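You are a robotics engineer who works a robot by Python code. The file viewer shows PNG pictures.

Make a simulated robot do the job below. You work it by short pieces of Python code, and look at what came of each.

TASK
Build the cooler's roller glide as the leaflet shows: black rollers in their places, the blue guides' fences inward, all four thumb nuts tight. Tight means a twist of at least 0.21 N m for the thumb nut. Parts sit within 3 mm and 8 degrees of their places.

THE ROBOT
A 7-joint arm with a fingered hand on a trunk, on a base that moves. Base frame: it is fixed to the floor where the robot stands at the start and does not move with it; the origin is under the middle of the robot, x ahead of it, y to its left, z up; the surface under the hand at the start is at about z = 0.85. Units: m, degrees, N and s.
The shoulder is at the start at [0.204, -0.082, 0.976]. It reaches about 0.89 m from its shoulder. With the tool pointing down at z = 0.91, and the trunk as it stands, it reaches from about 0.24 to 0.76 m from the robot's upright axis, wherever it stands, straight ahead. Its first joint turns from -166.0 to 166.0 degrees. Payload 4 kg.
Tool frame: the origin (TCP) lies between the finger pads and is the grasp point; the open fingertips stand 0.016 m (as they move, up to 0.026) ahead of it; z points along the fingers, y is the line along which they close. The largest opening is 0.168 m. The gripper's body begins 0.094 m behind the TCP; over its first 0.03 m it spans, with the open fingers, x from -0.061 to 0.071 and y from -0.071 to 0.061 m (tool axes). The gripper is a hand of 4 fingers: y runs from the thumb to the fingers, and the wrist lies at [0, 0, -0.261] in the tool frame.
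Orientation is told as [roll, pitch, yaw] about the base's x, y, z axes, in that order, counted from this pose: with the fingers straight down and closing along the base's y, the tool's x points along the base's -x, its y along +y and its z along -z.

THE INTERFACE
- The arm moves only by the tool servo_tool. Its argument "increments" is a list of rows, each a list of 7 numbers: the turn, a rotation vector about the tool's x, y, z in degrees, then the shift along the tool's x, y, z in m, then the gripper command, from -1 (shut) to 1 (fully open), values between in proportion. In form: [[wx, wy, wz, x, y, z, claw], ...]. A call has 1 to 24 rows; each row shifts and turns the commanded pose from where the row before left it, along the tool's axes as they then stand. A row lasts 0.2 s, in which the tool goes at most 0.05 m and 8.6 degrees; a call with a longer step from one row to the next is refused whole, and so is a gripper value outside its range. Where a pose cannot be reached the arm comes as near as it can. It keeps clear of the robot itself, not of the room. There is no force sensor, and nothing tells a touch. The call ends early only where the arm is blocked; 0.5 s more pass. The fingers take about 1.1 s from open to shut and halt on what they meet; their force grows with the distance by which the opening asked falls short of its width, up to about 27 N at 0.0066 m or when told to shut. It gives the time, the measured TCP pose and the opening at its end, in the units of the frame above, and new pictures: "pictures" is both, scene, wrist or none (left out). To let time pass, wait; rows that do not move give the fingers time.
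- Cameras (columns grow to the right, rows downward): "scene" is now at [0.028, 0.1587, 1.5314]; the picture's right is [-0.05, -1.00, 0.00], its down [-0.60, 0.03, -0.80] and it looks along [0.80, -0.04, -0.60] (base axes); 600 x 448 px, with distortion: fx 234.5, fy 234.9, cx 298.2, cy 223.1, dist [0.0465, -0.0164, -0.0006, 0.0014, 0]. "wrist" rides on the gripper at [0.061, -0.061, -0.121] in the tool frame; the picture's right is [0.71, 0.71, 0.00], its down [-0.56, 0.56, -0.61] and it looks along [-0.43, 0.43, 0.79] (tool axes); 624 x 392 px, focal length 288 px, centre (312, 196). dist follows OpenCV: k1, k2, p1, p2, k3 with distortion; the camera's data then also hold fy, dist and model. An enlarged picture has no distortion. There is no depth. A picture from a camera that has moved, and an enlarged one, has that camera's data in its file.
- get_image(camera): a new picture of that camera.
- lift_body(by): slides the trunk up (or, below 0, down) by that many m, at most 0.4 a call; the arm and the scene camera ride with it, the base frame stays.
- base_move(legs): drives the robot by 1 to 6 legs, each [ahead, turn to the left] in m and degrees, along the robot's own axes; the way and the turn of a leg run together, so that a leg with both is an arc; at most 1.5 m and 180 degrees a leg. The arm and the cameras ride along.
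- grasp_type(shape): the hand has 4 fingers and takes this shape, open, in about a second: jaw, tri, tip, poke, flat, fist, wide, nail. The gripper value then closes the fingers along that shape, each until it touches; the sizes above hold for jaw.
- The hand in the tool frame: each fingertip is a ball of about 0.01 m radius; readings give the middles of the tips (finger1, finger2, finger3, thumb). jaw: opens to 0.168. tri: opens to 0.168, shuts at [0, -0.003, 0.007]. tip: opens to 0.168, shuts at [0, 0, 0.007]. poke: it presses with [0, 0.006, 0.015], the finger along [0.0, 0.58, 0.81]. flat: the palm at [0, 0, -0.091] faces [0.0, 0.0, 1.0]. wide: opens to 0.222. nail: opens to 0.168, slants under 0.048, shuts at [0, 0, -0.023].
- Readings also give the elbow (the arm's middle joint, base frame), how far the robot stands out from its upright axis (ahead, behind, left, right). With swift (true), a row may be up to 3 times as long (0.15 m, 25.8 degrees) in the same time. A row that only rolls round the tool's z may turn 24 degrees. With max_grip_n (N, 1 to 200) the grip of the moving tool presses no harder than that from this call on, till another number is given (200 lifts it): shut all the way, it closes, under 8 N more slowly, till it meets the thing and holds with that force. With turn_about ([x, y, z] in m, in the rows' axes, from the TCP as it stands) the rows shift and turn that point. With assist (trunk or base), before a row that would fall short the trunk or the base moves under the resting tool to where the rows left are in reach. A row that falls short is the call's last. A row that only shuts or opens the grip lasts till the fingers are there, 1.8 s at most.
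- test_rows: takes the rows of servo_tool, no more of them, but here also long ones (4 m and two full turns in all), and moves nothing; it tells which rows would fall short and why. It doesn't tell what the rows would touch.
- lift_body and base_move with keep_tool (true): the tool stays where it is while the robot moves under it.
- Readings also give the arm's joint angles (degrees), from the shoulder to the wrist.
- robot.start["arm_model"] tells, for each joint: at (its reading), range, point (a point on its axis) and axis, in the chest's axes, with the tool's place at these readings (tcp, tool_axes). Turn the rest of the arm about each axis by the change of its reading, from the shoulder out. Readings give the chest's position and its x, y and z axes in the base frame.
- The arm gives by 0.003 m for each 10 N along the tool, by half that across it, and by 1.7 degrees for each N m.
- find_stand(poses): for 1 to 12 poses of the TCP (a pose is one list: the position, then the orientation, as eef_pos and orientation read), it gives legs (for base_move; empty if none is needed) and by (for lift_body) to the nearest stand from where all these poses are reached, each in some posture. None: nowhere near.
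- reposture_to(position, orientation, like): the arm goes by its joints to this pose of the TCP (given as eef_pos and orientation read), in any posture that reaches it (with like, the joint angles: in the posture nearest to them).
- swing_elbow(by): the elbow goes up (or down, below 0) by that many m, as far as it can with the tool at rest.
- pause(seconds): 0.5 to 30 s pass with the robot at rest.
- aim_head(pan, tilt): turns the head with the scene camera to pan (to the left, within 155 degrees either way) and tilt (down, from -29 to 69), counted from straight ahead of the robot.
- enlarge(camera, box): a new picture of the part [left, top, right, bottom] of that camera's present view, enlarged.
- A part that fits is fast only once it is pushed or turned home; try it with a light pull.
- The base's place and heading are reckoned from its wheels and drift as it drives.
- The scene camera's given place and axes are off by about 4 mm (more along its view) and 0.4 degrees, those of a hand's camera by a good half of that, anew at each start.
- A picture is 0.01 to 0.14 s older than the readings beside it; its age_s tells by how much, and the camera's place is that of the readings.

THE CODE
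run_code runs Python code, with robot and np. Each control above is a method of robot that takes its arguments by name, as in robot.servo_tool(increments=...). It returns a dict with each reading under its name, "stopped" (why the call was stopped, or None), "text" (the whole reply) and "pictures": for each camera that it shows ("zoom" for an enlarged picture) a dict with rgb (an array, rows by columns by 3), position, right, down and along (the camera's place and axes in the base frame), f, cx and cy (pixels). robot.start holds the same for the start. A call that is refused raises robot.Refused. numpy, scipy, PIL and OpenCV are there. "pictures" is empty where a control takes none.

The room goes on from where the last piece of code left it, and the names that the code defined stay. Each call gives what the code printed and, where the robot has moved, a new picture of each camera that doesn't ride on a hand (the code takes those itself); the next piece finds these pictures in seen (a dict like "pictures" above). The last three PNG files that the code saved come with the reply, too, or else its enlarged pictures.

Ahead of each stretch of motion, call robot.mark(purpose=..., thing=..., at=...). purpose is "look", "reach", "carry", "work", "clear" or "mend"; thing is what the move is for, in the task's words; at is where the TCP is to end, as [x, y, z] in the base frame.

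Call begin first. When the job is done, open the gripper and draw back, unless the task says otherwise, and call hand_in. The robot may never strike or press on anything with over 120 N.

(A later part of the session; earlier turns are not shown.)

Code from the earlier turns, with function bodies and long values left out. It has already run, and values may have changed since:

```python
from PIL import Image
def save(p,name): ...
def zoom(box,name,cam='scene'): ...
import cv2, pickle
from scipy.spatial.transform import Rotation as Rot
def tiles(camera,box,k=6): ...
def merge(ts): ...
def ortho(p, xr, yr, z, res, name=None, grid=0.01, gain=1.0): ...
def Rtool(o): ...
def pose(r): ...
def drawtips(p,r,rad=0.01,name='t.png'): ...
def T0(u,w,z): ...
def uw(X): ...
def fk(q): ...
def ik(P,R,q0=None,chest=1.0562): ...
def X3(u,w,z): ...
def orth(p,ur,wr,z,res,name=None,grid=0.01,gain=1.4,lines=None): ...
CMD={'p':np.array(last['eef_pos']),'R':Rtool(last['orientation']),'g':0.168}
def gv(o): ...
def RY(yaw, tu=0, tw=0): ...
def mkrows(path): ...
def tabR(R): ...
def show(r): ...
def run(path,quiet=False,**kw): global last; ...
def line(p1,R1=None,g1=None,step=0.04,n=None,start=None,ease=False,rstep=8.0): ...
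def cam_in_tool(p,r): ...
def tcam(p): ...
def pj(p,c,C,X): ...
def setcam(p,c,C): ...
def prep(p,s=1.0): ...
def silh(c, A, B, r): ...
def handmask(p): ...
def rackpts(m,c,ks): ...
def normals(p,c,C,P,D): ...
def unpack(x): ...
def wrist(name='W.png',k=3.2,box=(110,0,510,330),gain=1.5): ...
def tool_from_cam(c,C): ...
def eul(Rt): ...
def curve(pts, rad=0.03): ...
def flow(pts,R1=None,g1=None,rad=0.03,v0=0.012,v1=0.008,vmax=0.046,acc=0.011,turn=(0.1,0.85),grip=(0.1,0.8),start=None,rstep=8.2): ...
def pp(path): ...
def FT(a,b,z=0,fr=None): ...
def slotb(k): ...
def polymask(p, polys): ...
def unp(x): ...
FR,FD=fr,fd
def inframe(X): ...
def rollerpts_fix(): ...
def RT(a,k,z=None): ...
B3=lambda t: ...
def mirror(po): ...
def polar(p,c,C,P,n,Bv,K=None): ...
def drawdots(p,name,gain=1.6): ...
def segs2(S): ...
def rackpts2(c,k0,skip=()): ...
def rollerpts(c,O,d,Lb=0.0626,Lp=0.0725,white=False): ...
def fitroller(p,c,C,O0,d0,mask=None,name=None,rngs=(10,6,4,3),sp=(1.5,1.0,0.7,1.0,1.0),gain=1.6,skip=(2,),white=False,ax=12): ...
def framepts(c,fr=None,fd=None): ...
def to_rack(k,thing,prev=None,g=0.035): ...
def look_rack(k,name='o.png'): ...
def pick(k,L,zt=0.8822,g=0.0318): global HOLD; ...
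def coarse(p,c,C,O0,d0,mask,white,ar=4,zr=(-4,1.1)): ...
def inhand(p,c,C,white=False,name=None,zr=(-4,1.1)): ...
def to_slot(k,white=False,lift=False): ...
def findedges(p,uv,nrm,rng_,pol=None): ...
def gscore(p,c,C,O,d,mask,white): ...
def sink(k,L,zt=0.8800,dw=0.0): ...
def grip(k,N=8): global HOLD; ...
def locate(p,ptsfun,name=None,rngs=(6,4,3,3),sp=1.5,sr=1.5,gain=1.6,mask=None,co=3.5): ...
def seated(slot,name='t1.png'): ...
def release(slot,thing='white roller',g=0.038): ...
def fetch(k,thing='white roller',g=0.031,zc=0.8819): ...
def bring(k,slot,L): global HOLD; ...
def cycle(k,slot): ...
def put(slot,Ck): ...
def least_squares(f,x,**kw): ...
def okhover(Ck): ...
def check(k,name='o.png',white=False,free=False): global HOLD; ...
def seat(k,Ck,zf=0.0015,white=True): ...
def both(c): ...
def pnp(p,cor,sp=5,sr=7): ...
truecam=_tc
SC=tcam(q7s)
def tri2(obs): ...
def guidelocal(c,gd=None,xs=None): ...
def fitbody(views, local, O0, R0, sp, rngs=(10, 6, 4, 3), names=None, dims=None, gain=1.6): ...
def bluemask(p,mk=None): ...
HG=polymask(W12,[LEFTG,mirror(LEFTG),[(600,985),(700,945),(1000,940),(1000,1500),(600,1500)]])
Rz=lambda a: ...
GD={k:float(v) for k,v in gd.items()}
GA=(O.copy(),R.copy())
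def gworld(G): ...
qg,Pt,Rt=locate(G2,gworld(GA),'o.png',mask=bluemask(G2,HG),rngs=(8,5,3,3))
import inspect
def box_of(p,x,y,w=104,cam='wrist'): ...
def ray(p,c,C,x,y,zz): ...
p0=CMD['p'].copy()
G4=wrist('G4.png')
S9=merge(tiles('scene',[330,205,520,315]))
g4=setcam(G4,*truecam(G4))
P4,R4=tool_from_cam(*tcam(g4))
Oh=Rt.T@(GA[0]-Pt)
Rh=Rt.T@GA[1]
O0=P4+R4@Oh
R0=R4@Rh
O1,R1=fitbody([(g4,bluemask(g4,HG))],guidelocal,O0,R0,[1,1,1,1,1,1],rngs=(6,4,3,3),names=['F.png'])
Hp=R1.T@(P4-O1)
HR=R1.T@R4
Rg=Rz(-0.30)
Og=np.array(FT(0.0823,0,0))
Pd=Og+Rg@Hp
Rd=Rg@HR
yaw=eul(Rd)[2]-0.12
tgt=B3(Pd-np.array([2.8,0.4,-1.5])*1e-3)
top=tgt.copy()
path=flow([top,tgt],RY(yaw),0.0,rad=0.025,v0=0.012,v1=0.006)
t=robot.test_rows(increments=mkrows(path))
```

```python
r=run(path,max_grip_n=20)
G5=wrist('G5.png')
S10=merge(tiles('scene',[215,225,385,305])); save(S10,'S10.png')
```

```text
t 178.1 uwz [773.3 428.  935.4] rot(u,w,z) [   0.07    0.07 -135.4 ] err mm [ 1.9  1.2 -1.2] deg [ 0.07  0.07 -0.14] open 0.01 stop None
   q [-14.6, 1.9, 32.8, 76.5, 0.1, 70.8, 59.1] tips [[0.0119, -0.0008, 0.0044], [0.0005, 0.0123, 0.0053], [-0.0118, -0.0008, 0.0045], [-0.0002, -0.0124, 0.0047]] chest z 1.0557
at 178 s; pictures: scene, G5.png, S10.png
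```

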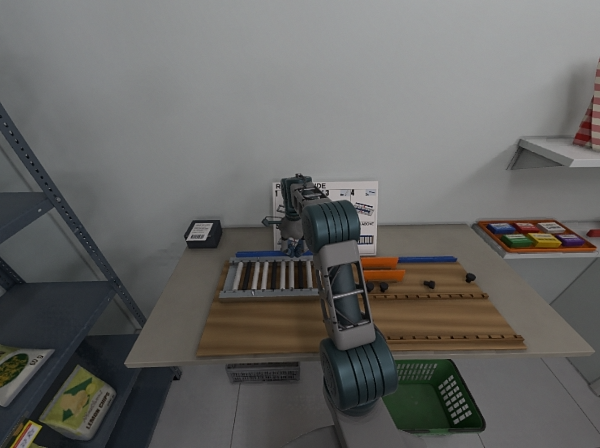

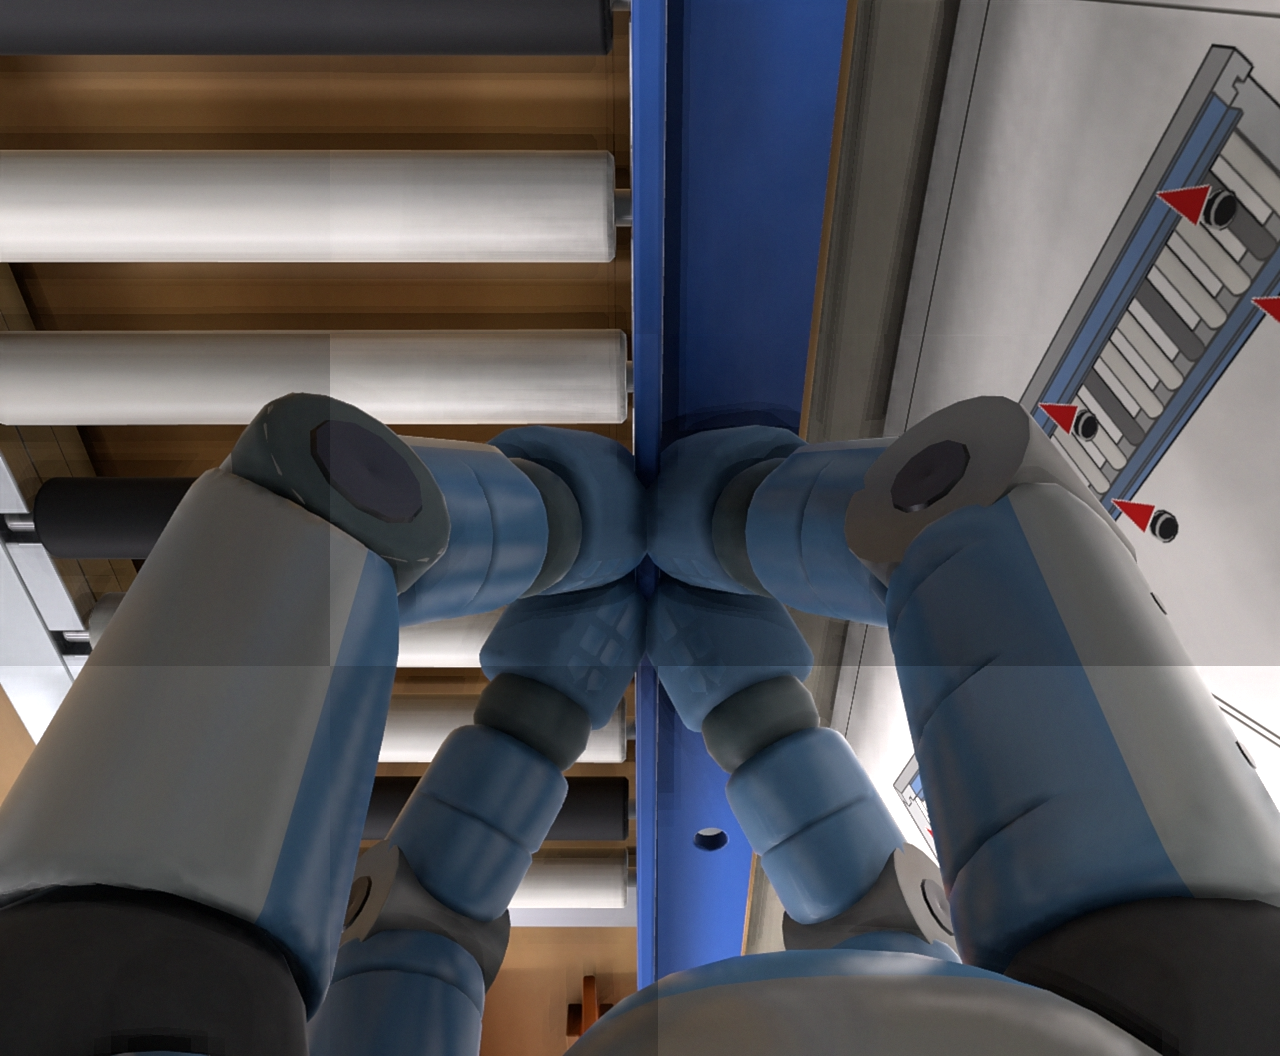

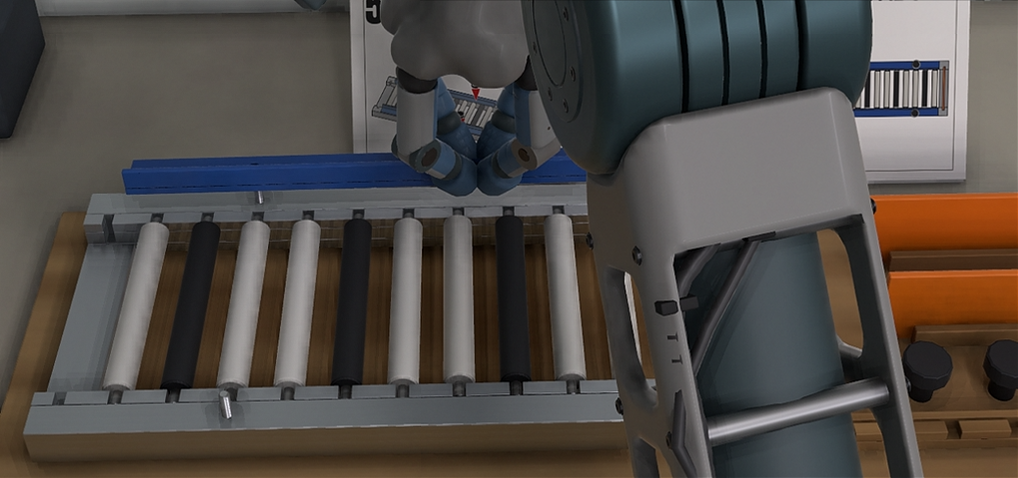

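```python
G5w=wrist('G5w.png',k=3.2,box=(0,0,624,392),gain=1.3)
print(G5w['rgb'].shape,G5w['cx'],G5w['cy'],G5['cx'],G5['cy'])
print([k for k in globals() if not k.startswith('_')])
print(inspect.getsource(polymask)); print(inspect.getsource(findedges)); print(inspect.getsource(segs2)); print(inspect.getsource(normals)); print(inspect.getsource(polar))
```

```text
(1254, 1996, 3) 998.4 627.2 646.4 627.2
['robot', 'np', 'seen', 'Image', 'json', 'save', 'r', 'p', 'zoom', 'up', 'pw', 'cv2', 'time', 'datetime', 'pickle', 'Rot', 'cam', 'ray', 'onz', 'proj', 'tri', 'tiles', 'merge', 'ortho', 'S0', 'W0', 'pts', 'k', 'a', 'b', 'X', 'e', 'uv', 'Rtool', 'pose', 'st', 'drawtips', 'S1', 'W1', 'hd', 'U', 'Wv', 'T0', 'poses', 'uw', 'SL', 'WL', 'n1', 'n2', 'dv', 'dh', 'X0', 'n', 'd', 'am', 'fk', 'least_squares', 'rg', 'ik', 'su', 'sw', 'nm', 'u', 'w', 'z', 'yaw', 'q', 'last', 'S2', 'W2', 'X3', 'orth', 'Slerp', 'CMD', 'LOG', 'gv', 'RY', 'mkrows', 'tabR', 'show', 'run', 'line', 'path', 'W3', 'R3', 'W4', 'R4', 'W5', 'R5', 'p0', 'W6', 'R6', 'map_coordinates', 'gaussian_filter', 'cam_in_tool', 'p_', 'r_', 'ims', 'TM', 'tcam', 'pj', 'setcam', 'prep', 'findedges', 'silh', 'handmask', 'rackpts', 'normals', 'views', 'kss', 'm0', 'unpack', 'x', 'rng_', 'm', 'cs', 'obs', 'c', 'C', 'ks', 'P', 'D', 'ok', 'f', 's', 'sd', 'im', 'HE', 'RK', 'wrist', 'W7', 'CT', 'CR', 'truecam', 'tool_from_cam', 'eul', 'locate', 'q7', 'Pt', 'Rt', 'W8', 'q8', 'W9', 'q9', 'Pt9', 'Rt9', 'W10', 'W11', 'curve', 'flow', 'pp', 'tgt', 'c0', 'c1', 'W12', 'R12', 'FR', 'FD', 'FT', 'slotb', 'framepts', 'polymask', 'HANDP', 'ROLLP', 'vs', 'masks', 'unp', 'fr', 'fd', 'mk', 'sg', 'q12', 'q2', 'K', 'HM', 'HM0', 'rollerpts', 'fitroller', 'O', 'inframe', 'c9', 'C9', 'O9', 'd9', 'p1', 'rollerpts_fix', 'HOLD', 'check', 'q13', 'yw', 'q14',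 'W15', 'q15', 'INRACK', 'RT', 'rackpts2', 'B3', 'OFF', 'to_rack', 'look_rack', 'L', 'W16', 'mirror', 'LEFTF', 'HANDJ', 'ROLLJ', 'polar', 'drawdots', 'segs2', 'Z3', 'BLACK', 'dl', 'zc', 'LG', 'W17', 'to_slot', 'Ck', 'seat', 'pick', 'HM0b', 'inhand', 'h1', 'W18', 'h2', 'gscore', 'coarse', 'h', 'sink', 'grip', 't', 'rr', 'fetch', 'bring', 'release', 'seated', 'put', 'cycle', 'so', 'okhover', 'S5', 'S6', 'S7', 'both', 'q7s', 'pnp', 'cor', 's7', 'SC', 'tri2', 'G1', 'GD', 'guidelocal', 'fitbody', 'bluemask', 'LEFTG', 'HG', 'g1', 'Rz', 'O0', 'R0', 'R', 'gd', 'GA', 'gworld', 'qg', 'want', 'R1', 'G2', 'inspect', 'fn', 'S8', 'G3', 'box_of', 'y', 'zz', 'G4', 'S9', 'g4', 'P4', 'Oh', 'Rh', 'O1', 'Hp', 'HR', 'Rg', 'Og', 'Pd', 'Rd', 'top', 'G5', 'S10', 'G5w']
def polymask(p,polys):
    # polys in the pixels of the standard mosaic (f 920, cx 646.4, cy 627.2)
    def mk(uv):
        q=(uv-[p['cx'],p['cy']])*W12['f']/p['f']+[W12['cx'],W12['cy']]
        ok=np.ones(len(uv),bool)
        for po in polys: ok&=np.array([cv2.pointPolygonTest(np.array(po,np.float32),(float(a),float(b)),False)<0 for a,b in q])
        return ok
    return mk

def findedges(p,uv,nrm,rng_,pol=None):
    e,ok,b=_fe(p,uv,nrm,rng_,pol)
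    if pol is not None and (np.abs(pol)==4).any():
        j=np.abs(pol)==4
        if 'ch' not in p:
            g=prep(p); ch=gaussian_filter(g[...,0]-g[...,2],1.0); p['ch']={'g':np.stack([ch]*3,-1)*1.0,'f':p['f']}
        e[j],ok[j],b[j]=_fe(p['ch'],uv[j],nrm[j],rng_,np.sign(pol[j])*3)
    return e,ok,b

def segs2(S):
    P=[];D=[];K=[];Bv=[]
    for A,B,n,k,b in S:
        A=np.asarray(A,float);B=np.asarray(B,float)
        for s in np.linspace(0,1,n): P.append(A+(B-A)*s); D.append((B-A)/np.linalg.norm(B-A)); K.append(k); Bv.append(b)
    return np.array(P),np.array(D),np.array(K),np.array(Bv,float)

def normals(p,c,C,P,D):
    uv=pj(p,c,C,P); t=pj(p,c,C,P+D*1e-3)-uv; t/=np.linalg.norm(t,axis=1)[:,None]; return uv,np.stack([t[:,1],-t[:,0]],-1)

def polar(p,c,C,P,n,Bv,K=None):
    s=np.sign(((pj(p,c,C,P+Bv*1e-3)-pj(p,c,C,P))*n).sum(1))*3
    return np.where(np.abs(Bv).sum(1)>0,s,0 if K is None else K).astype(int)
at 178 s; pictures: G5w.png
```

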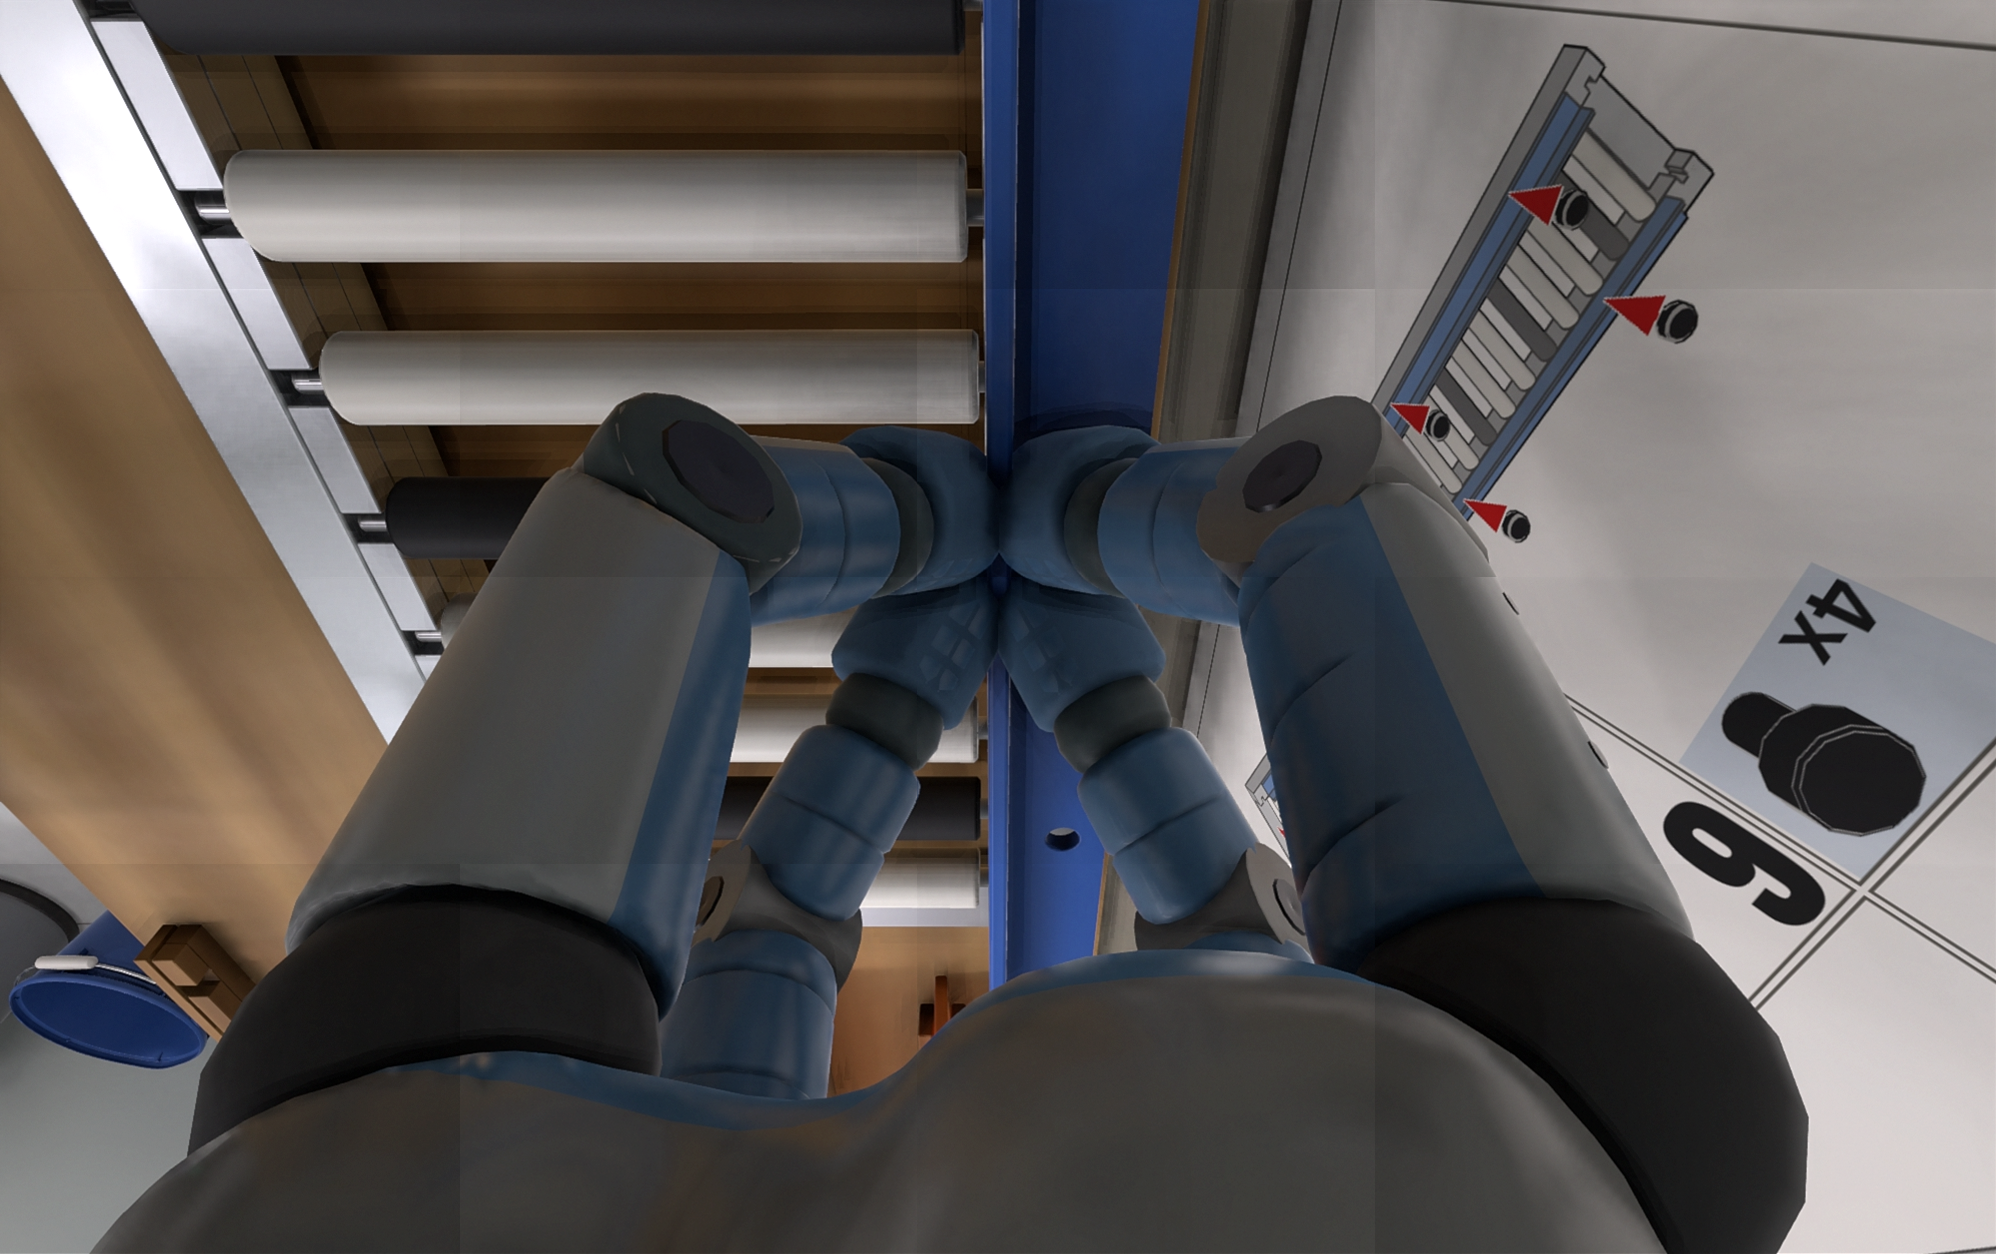

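```python
def nearrail(c):
    P,D,K=framepts(c); j=P[:,0]<FR[0]; return P[j],D[j],K[j]
mkL=polymask(G5w,[[(40,700),(240,400),(300,380),(2000,380),(2000,1300),(-400,1300),(-400,800)]])
q5,P5,R5=locate(G5w,nearrail,'F.png',mask=mkL,gain=1.2)
```

```text
locate: corr [ 2.02 -0.6  -0.16 -0.26  0.05  0.05] inl 58 / 70  TCP [774.29 427.65 935.24] rot [  -0.13    0.17 -135.41]  -cmd [ 2.92  0.79 -1.32]
at 178 s; pictures: F.png
```

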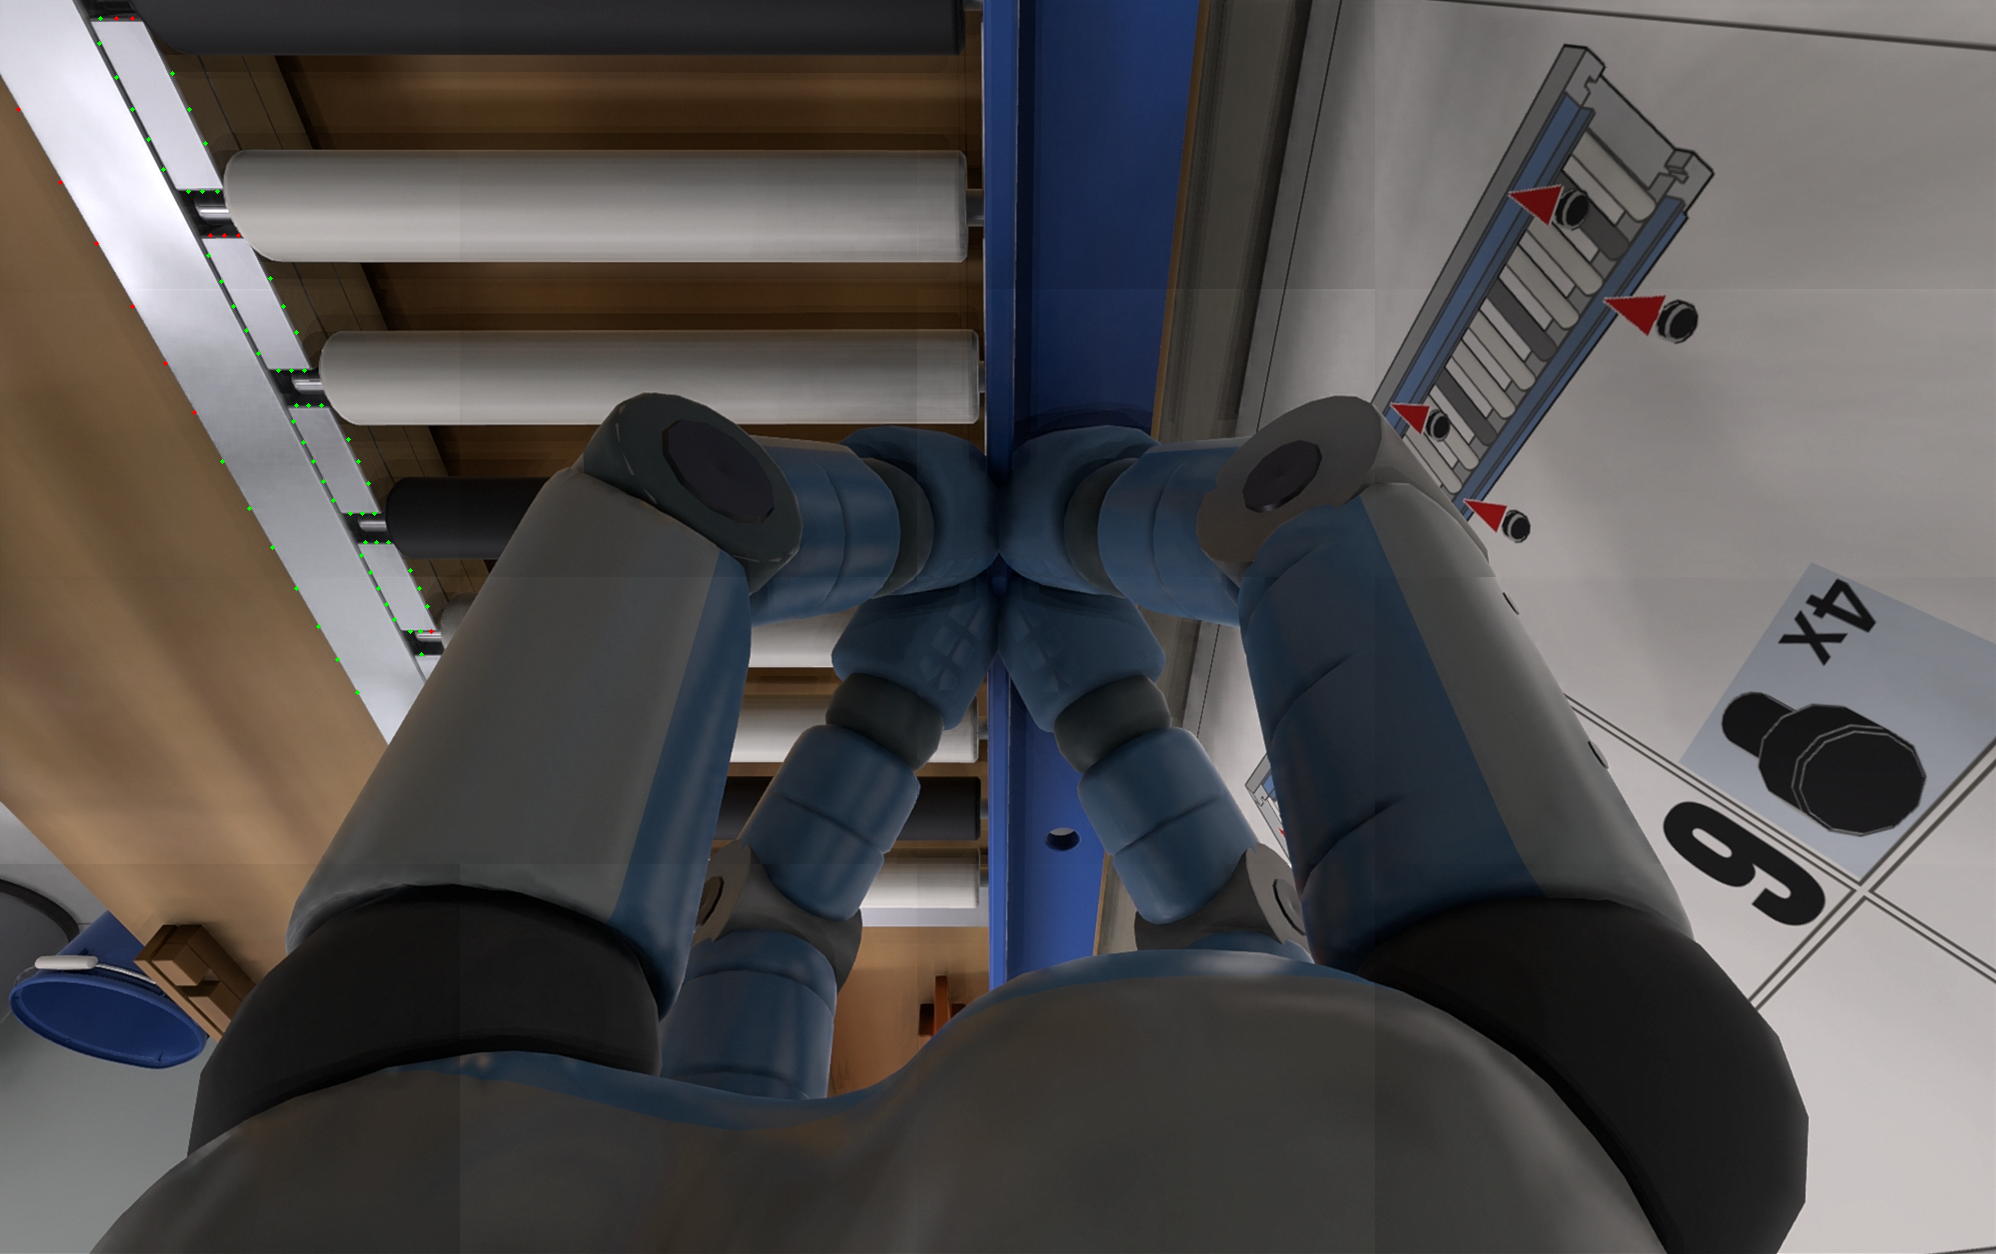

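```python
def scloc(S,ptsfun=framepts,name=None,mask=None):
    global truecam
    tc=truecam; truecam=tcam
    try: q,_,_=locate(setcam(S,*SC),ptsfun,name,rngs=(3,2.5),sp=.5,sr=.7,mask=mask,co=0,gain=1.5)
    finally: truecam=tc
    return q
s10=scloc(S10,mask=lambda uv:uv[:,0]<570)
O0=P5-(R5@HR.T)@Hp; R0=R5@HR.T
def rep(O,R,side=1):
    for e in (1,-1):
        h=inframe(O+R@np.array([0,e*GD['hy'],0])); print('hole',np.round(h*1000,2))
    print('rot',np.round(Rot.from_matrix(R@Rz(-0.3+(0 if side>0 else 180)).T).as_rotvec(degrees=True),2))
rep(O0,R0)
O5,Rg5=fitbody([(q5,bluemask(q5,HG)),(s10,bluemask(s10,lambda uv:uv[:,0]<385))],guidelocal,O0,R0,[1,1,1,1,1,1],rngs=(6,4,3,3),names=['F.png','F2.png'])
rep(O5,Rg5)
im=Image.open('F2.png').crop((80,130,480,260)).resize((1600,520),Image.BICUBIC); im.save('F2.png')
```

```text
locate: corr [ 0.17  0.07 -0.21  0.01 -0.07  0.18] inl 267 / 272  TCP [ 257.    430.51 1456.83] rot [-131.14  -87.64    3.81]  -cmd [-514.38    3.65  520.27]
hole [ 82.62 112.39  25.98]
hole [  81.6  -112.02   27.45]
rot [-0.36  1.16 -0.27]
fit: shift [-0.06  0.94  0.82 -0.59  0.11  0.08] sd [0.11 0.36 0.26 0.21 0.21 0.18] inl [(17, 22), (110, 117)]
hole [ 82.39 113.32  25.64]
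hole [  81.69 -111.07   29.43]
rot [-0.96  1.27 -0.19]
at 178 s; pictures: F.png, F2.png
```

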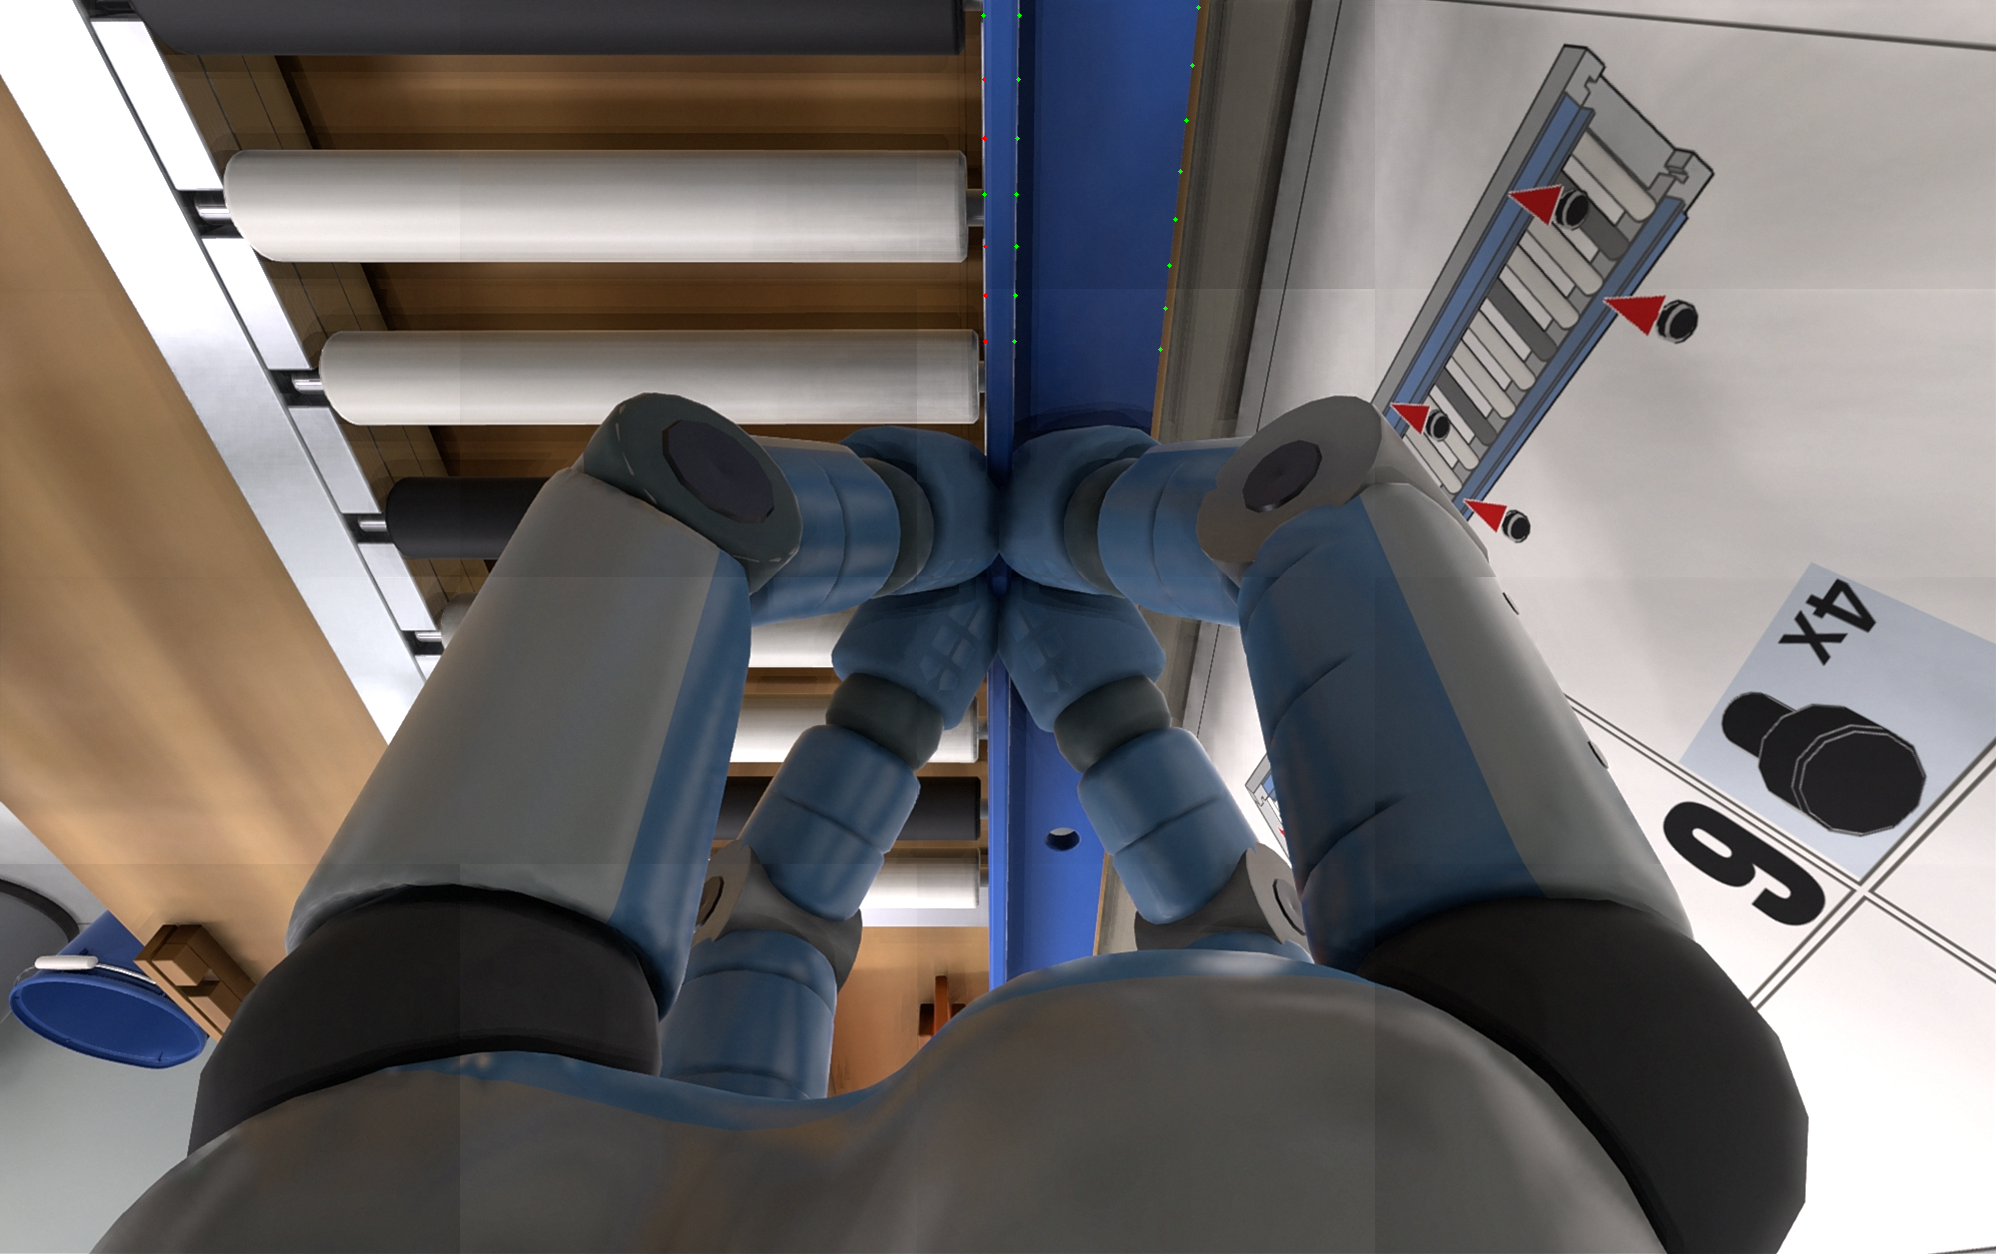

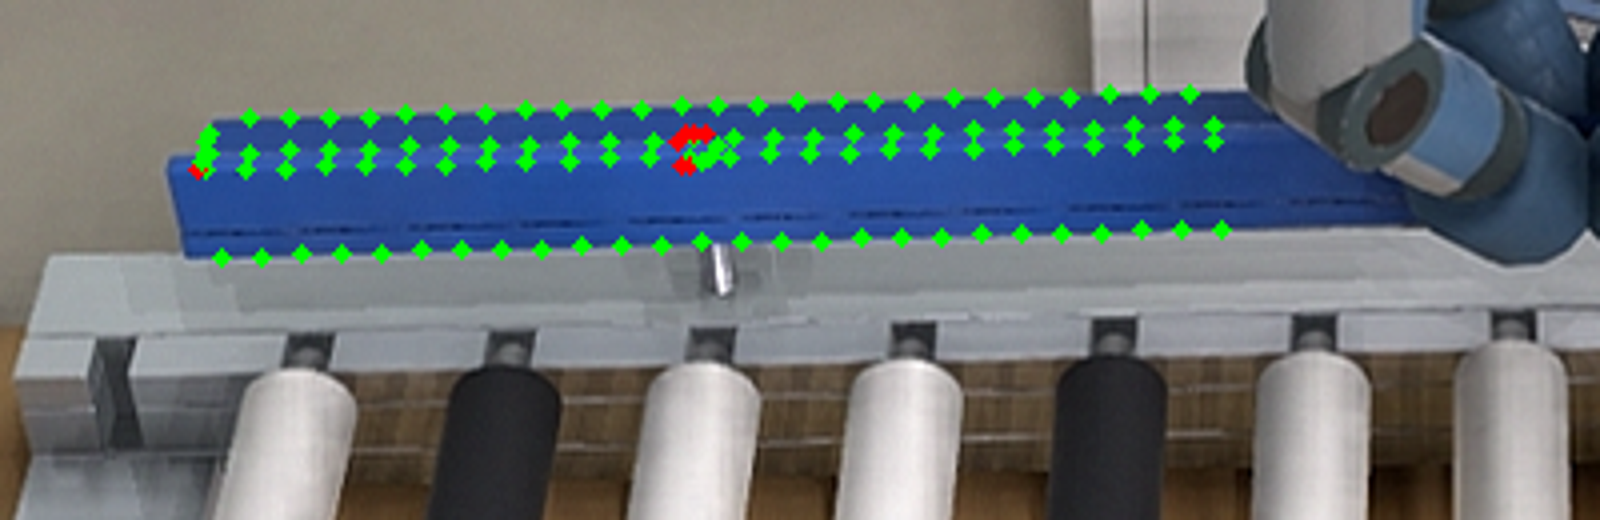

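```python
q5s=setcam(G5,*tcam(q5))
O5,Rg5=fitbody([(q5s,bluemask(q5s,HG)),(s10,bluemask(s10,lambda uv:uv[:,0]<385))],guidelocal,O0,R0,[1,1,1,1,1,1],rngs=(6,4,3,3),names=['F.png',None])
rep(O5,Rg5)
O5b,Rg5b=fitbody([(q5s,bluemask(q5s,HG))],guidelocal,O0,R0,[1,.4,.6,1,1,1],rngs=(6,4,3,3))
rep(O5b,Rg5b)
```

```text
fit: shift [-0.04  1.08  0.58 -0.51  0.13  0.07] sd [0.06 0.3  0.14 0.08 0.19 0.03] inl [(65, 83), (110, 116)]
hole [ 82.44 113.46  25.57]
hole [  81.69 -110.93   29.03]
rot [-0.87  1.29 -0.2 ]
fit: shift [ 0.05  0.09  0.06 -0.36 -0.18  0.08] sd [0.09 0.37 0.42 0.22 0.29 0.03] inl [(67, 86)]
hole [ 82.52 112.48  25.33]
hole [  81.81 -111.93   28.21]
rot [-0.72  0.98 -0.19]
at 178 s; pictures: F.png
```

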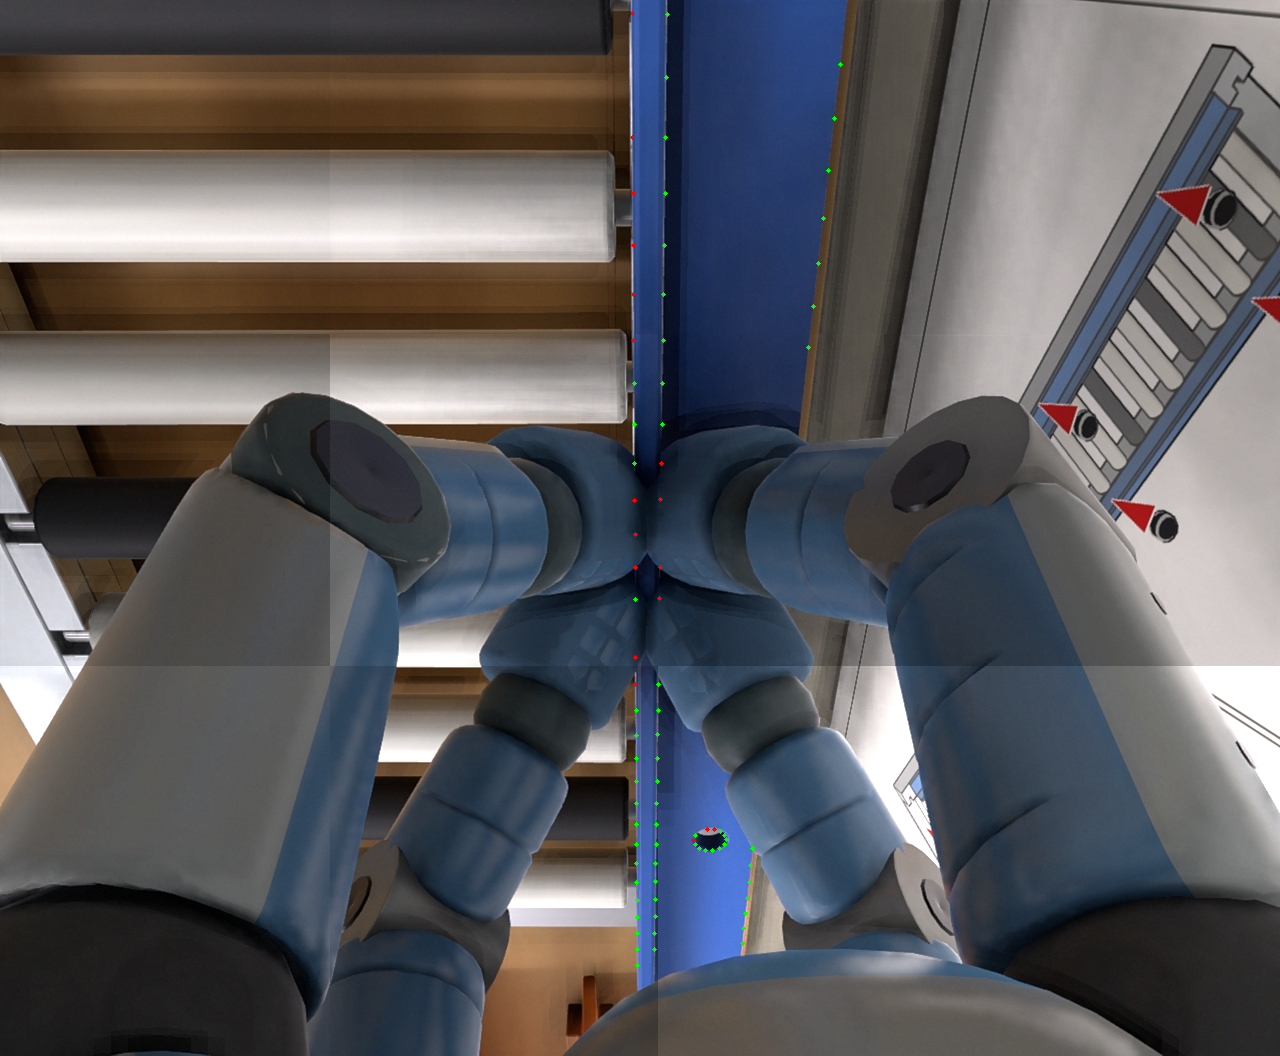

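```python
def crop(p,X,half=(60,40),k=10,lines=(),name='Z.png',gam=0.75,gain=1.0):
    c,C=tcam(p); u=pj(p,c,C,np.asarray(X,float)); x0,y0=int(u[0]-half[0]),int(u[1]-half[1])
    M=np.array([[k,0,-x0*k],[0,k,-y0*k]],float)
    im=cv2.warpAffine(p['rgb'],M,(2*half[0]*k,2*half[1]*k),flags=cv2.INTER_CUBIC)
    im=np.clip(255*(im/255.*gain)**gam,0,255).astype(np.uint8).copy()
    for L,col in lines:
        uv=(pj(p,c,C,np.asarray(L,float))-[x0,y0])*k
        cv2.polylines(im,[np.round(uv*16).astype(np.int32)],False,col,1,cv2.LINE_AA,4)
    if name: Image.fromarray(im).save(name)
    return im
def circ(O,R,r,z=0,n=40): a=np.linspace(0,2*np.pi,n); return O+np.stack([r*np.cos(a),r*np.sin(a),np.full(n,z)],-1)@R.T
def gl(O,R,col):
    g=GD; L=[]
    for e in (1,-1):
        L.append((circ(O+R@np.array([0,e*g['hy'],0]),R,g['hr'],g['t']),col))
        L.append((O+np.array([[g['xf'],e*g['L'],0],[g['xf'],e*g['L'],g['t']],[g['xb'],e*g['L'],g['t']],[g['xb'],e*g['L'],g['h']],[g['xo'],e*g['L'],g['h']],[g['xo'],e*g['L'],0]])@R.T,col))
    return L
def stud(a,b,col=(255,0,0)): return [(circ(FT(a,b,0),np.eye(3),.003),col),(circ(FT(a,b,0.019),np.eye(3),.003),col),([FT(a,b,0),FT(a,b,0.033)],col)]
a=crop(s10,FT(.0823,.150,.02),half=(90,30),k=9,lines=gl(O5b,Rg5b,(255,255,0))+stud(.0823,.112),name=None)
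b=crop(s10,FT(.0823,.150,.02),half=(90,30),k=9,name=None)
Image.fromarray(np.vstack([a,b])).save('Z.png')
```

```text
at 178 s; pictures: Z.png
```

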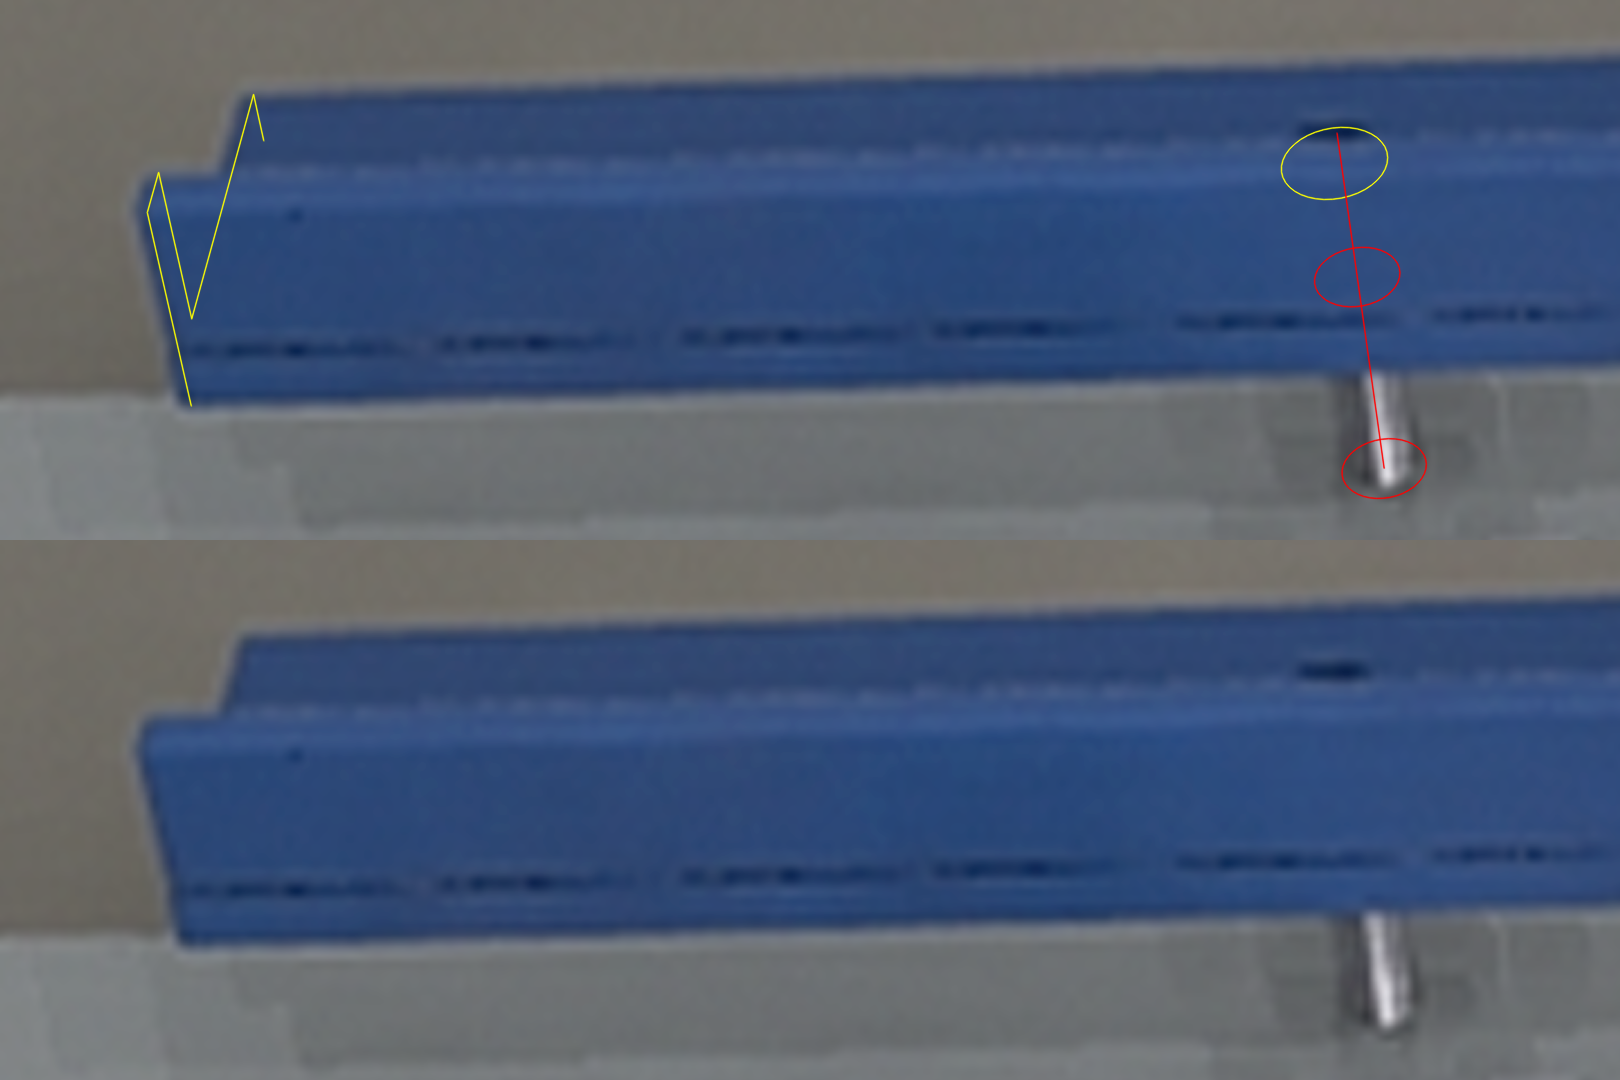

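```python
R2=RY(yaw+0.17,tu=0.7)
p0=CMD['p']+B3(np.array([0.1,-0.75,0])*1e-3)
path=[(p0+np.array([0,0,-dz]),R2,0.0) for dz in (0.001,0.003,0.006,0.009,0.0115,0.013)]
r=run(path,max_grip_n=20)
G6=wrist('G6.png')
z=zoom(box_of(G6,710,835),'Z.png','wrist')
S11=merge(tiles('scene',[215,225,385,305])); s11=scloc(S11,mask=lambda uv:uv[:,0]<570)
crop(s11,FT(.0823,.150,.02),half=(90,30),k=9,lines=stud(.0823,.112),name='Z2.png');
```

```text
t 179.6 uwz [772.6 425.6 921.7] rot(u,w,z) [   0.5     0.07 -135.4 ] err mm [ 1.2 -0.5 -1.9] deg [-0.2   0.07 -0.31] open 0.0097 stop None
   q [-14.4, 2.4, 33.4, 78.4, -1.7, 68.2, 60.2] tips [[0.0119, -0.0008, 0.0044], [0.0005, 0.0123, 0.0053], [-0.0118, -0.0008, 0.0045], [-0.0002, -0.0124, 0.0047]] chest z 1.0557
locate: corr [ 0.12  0.09 -0.21 -0.18 -0.21  0.46] inl 230 / 252  TCP [ 256.96  430.55 1456.85] rot [-131.57  -87.65    3.39]  -cmd [-514.52    4.44  533.29]
at 180 s; pictures: scene, G6.png, Z.png, Z2.png
```

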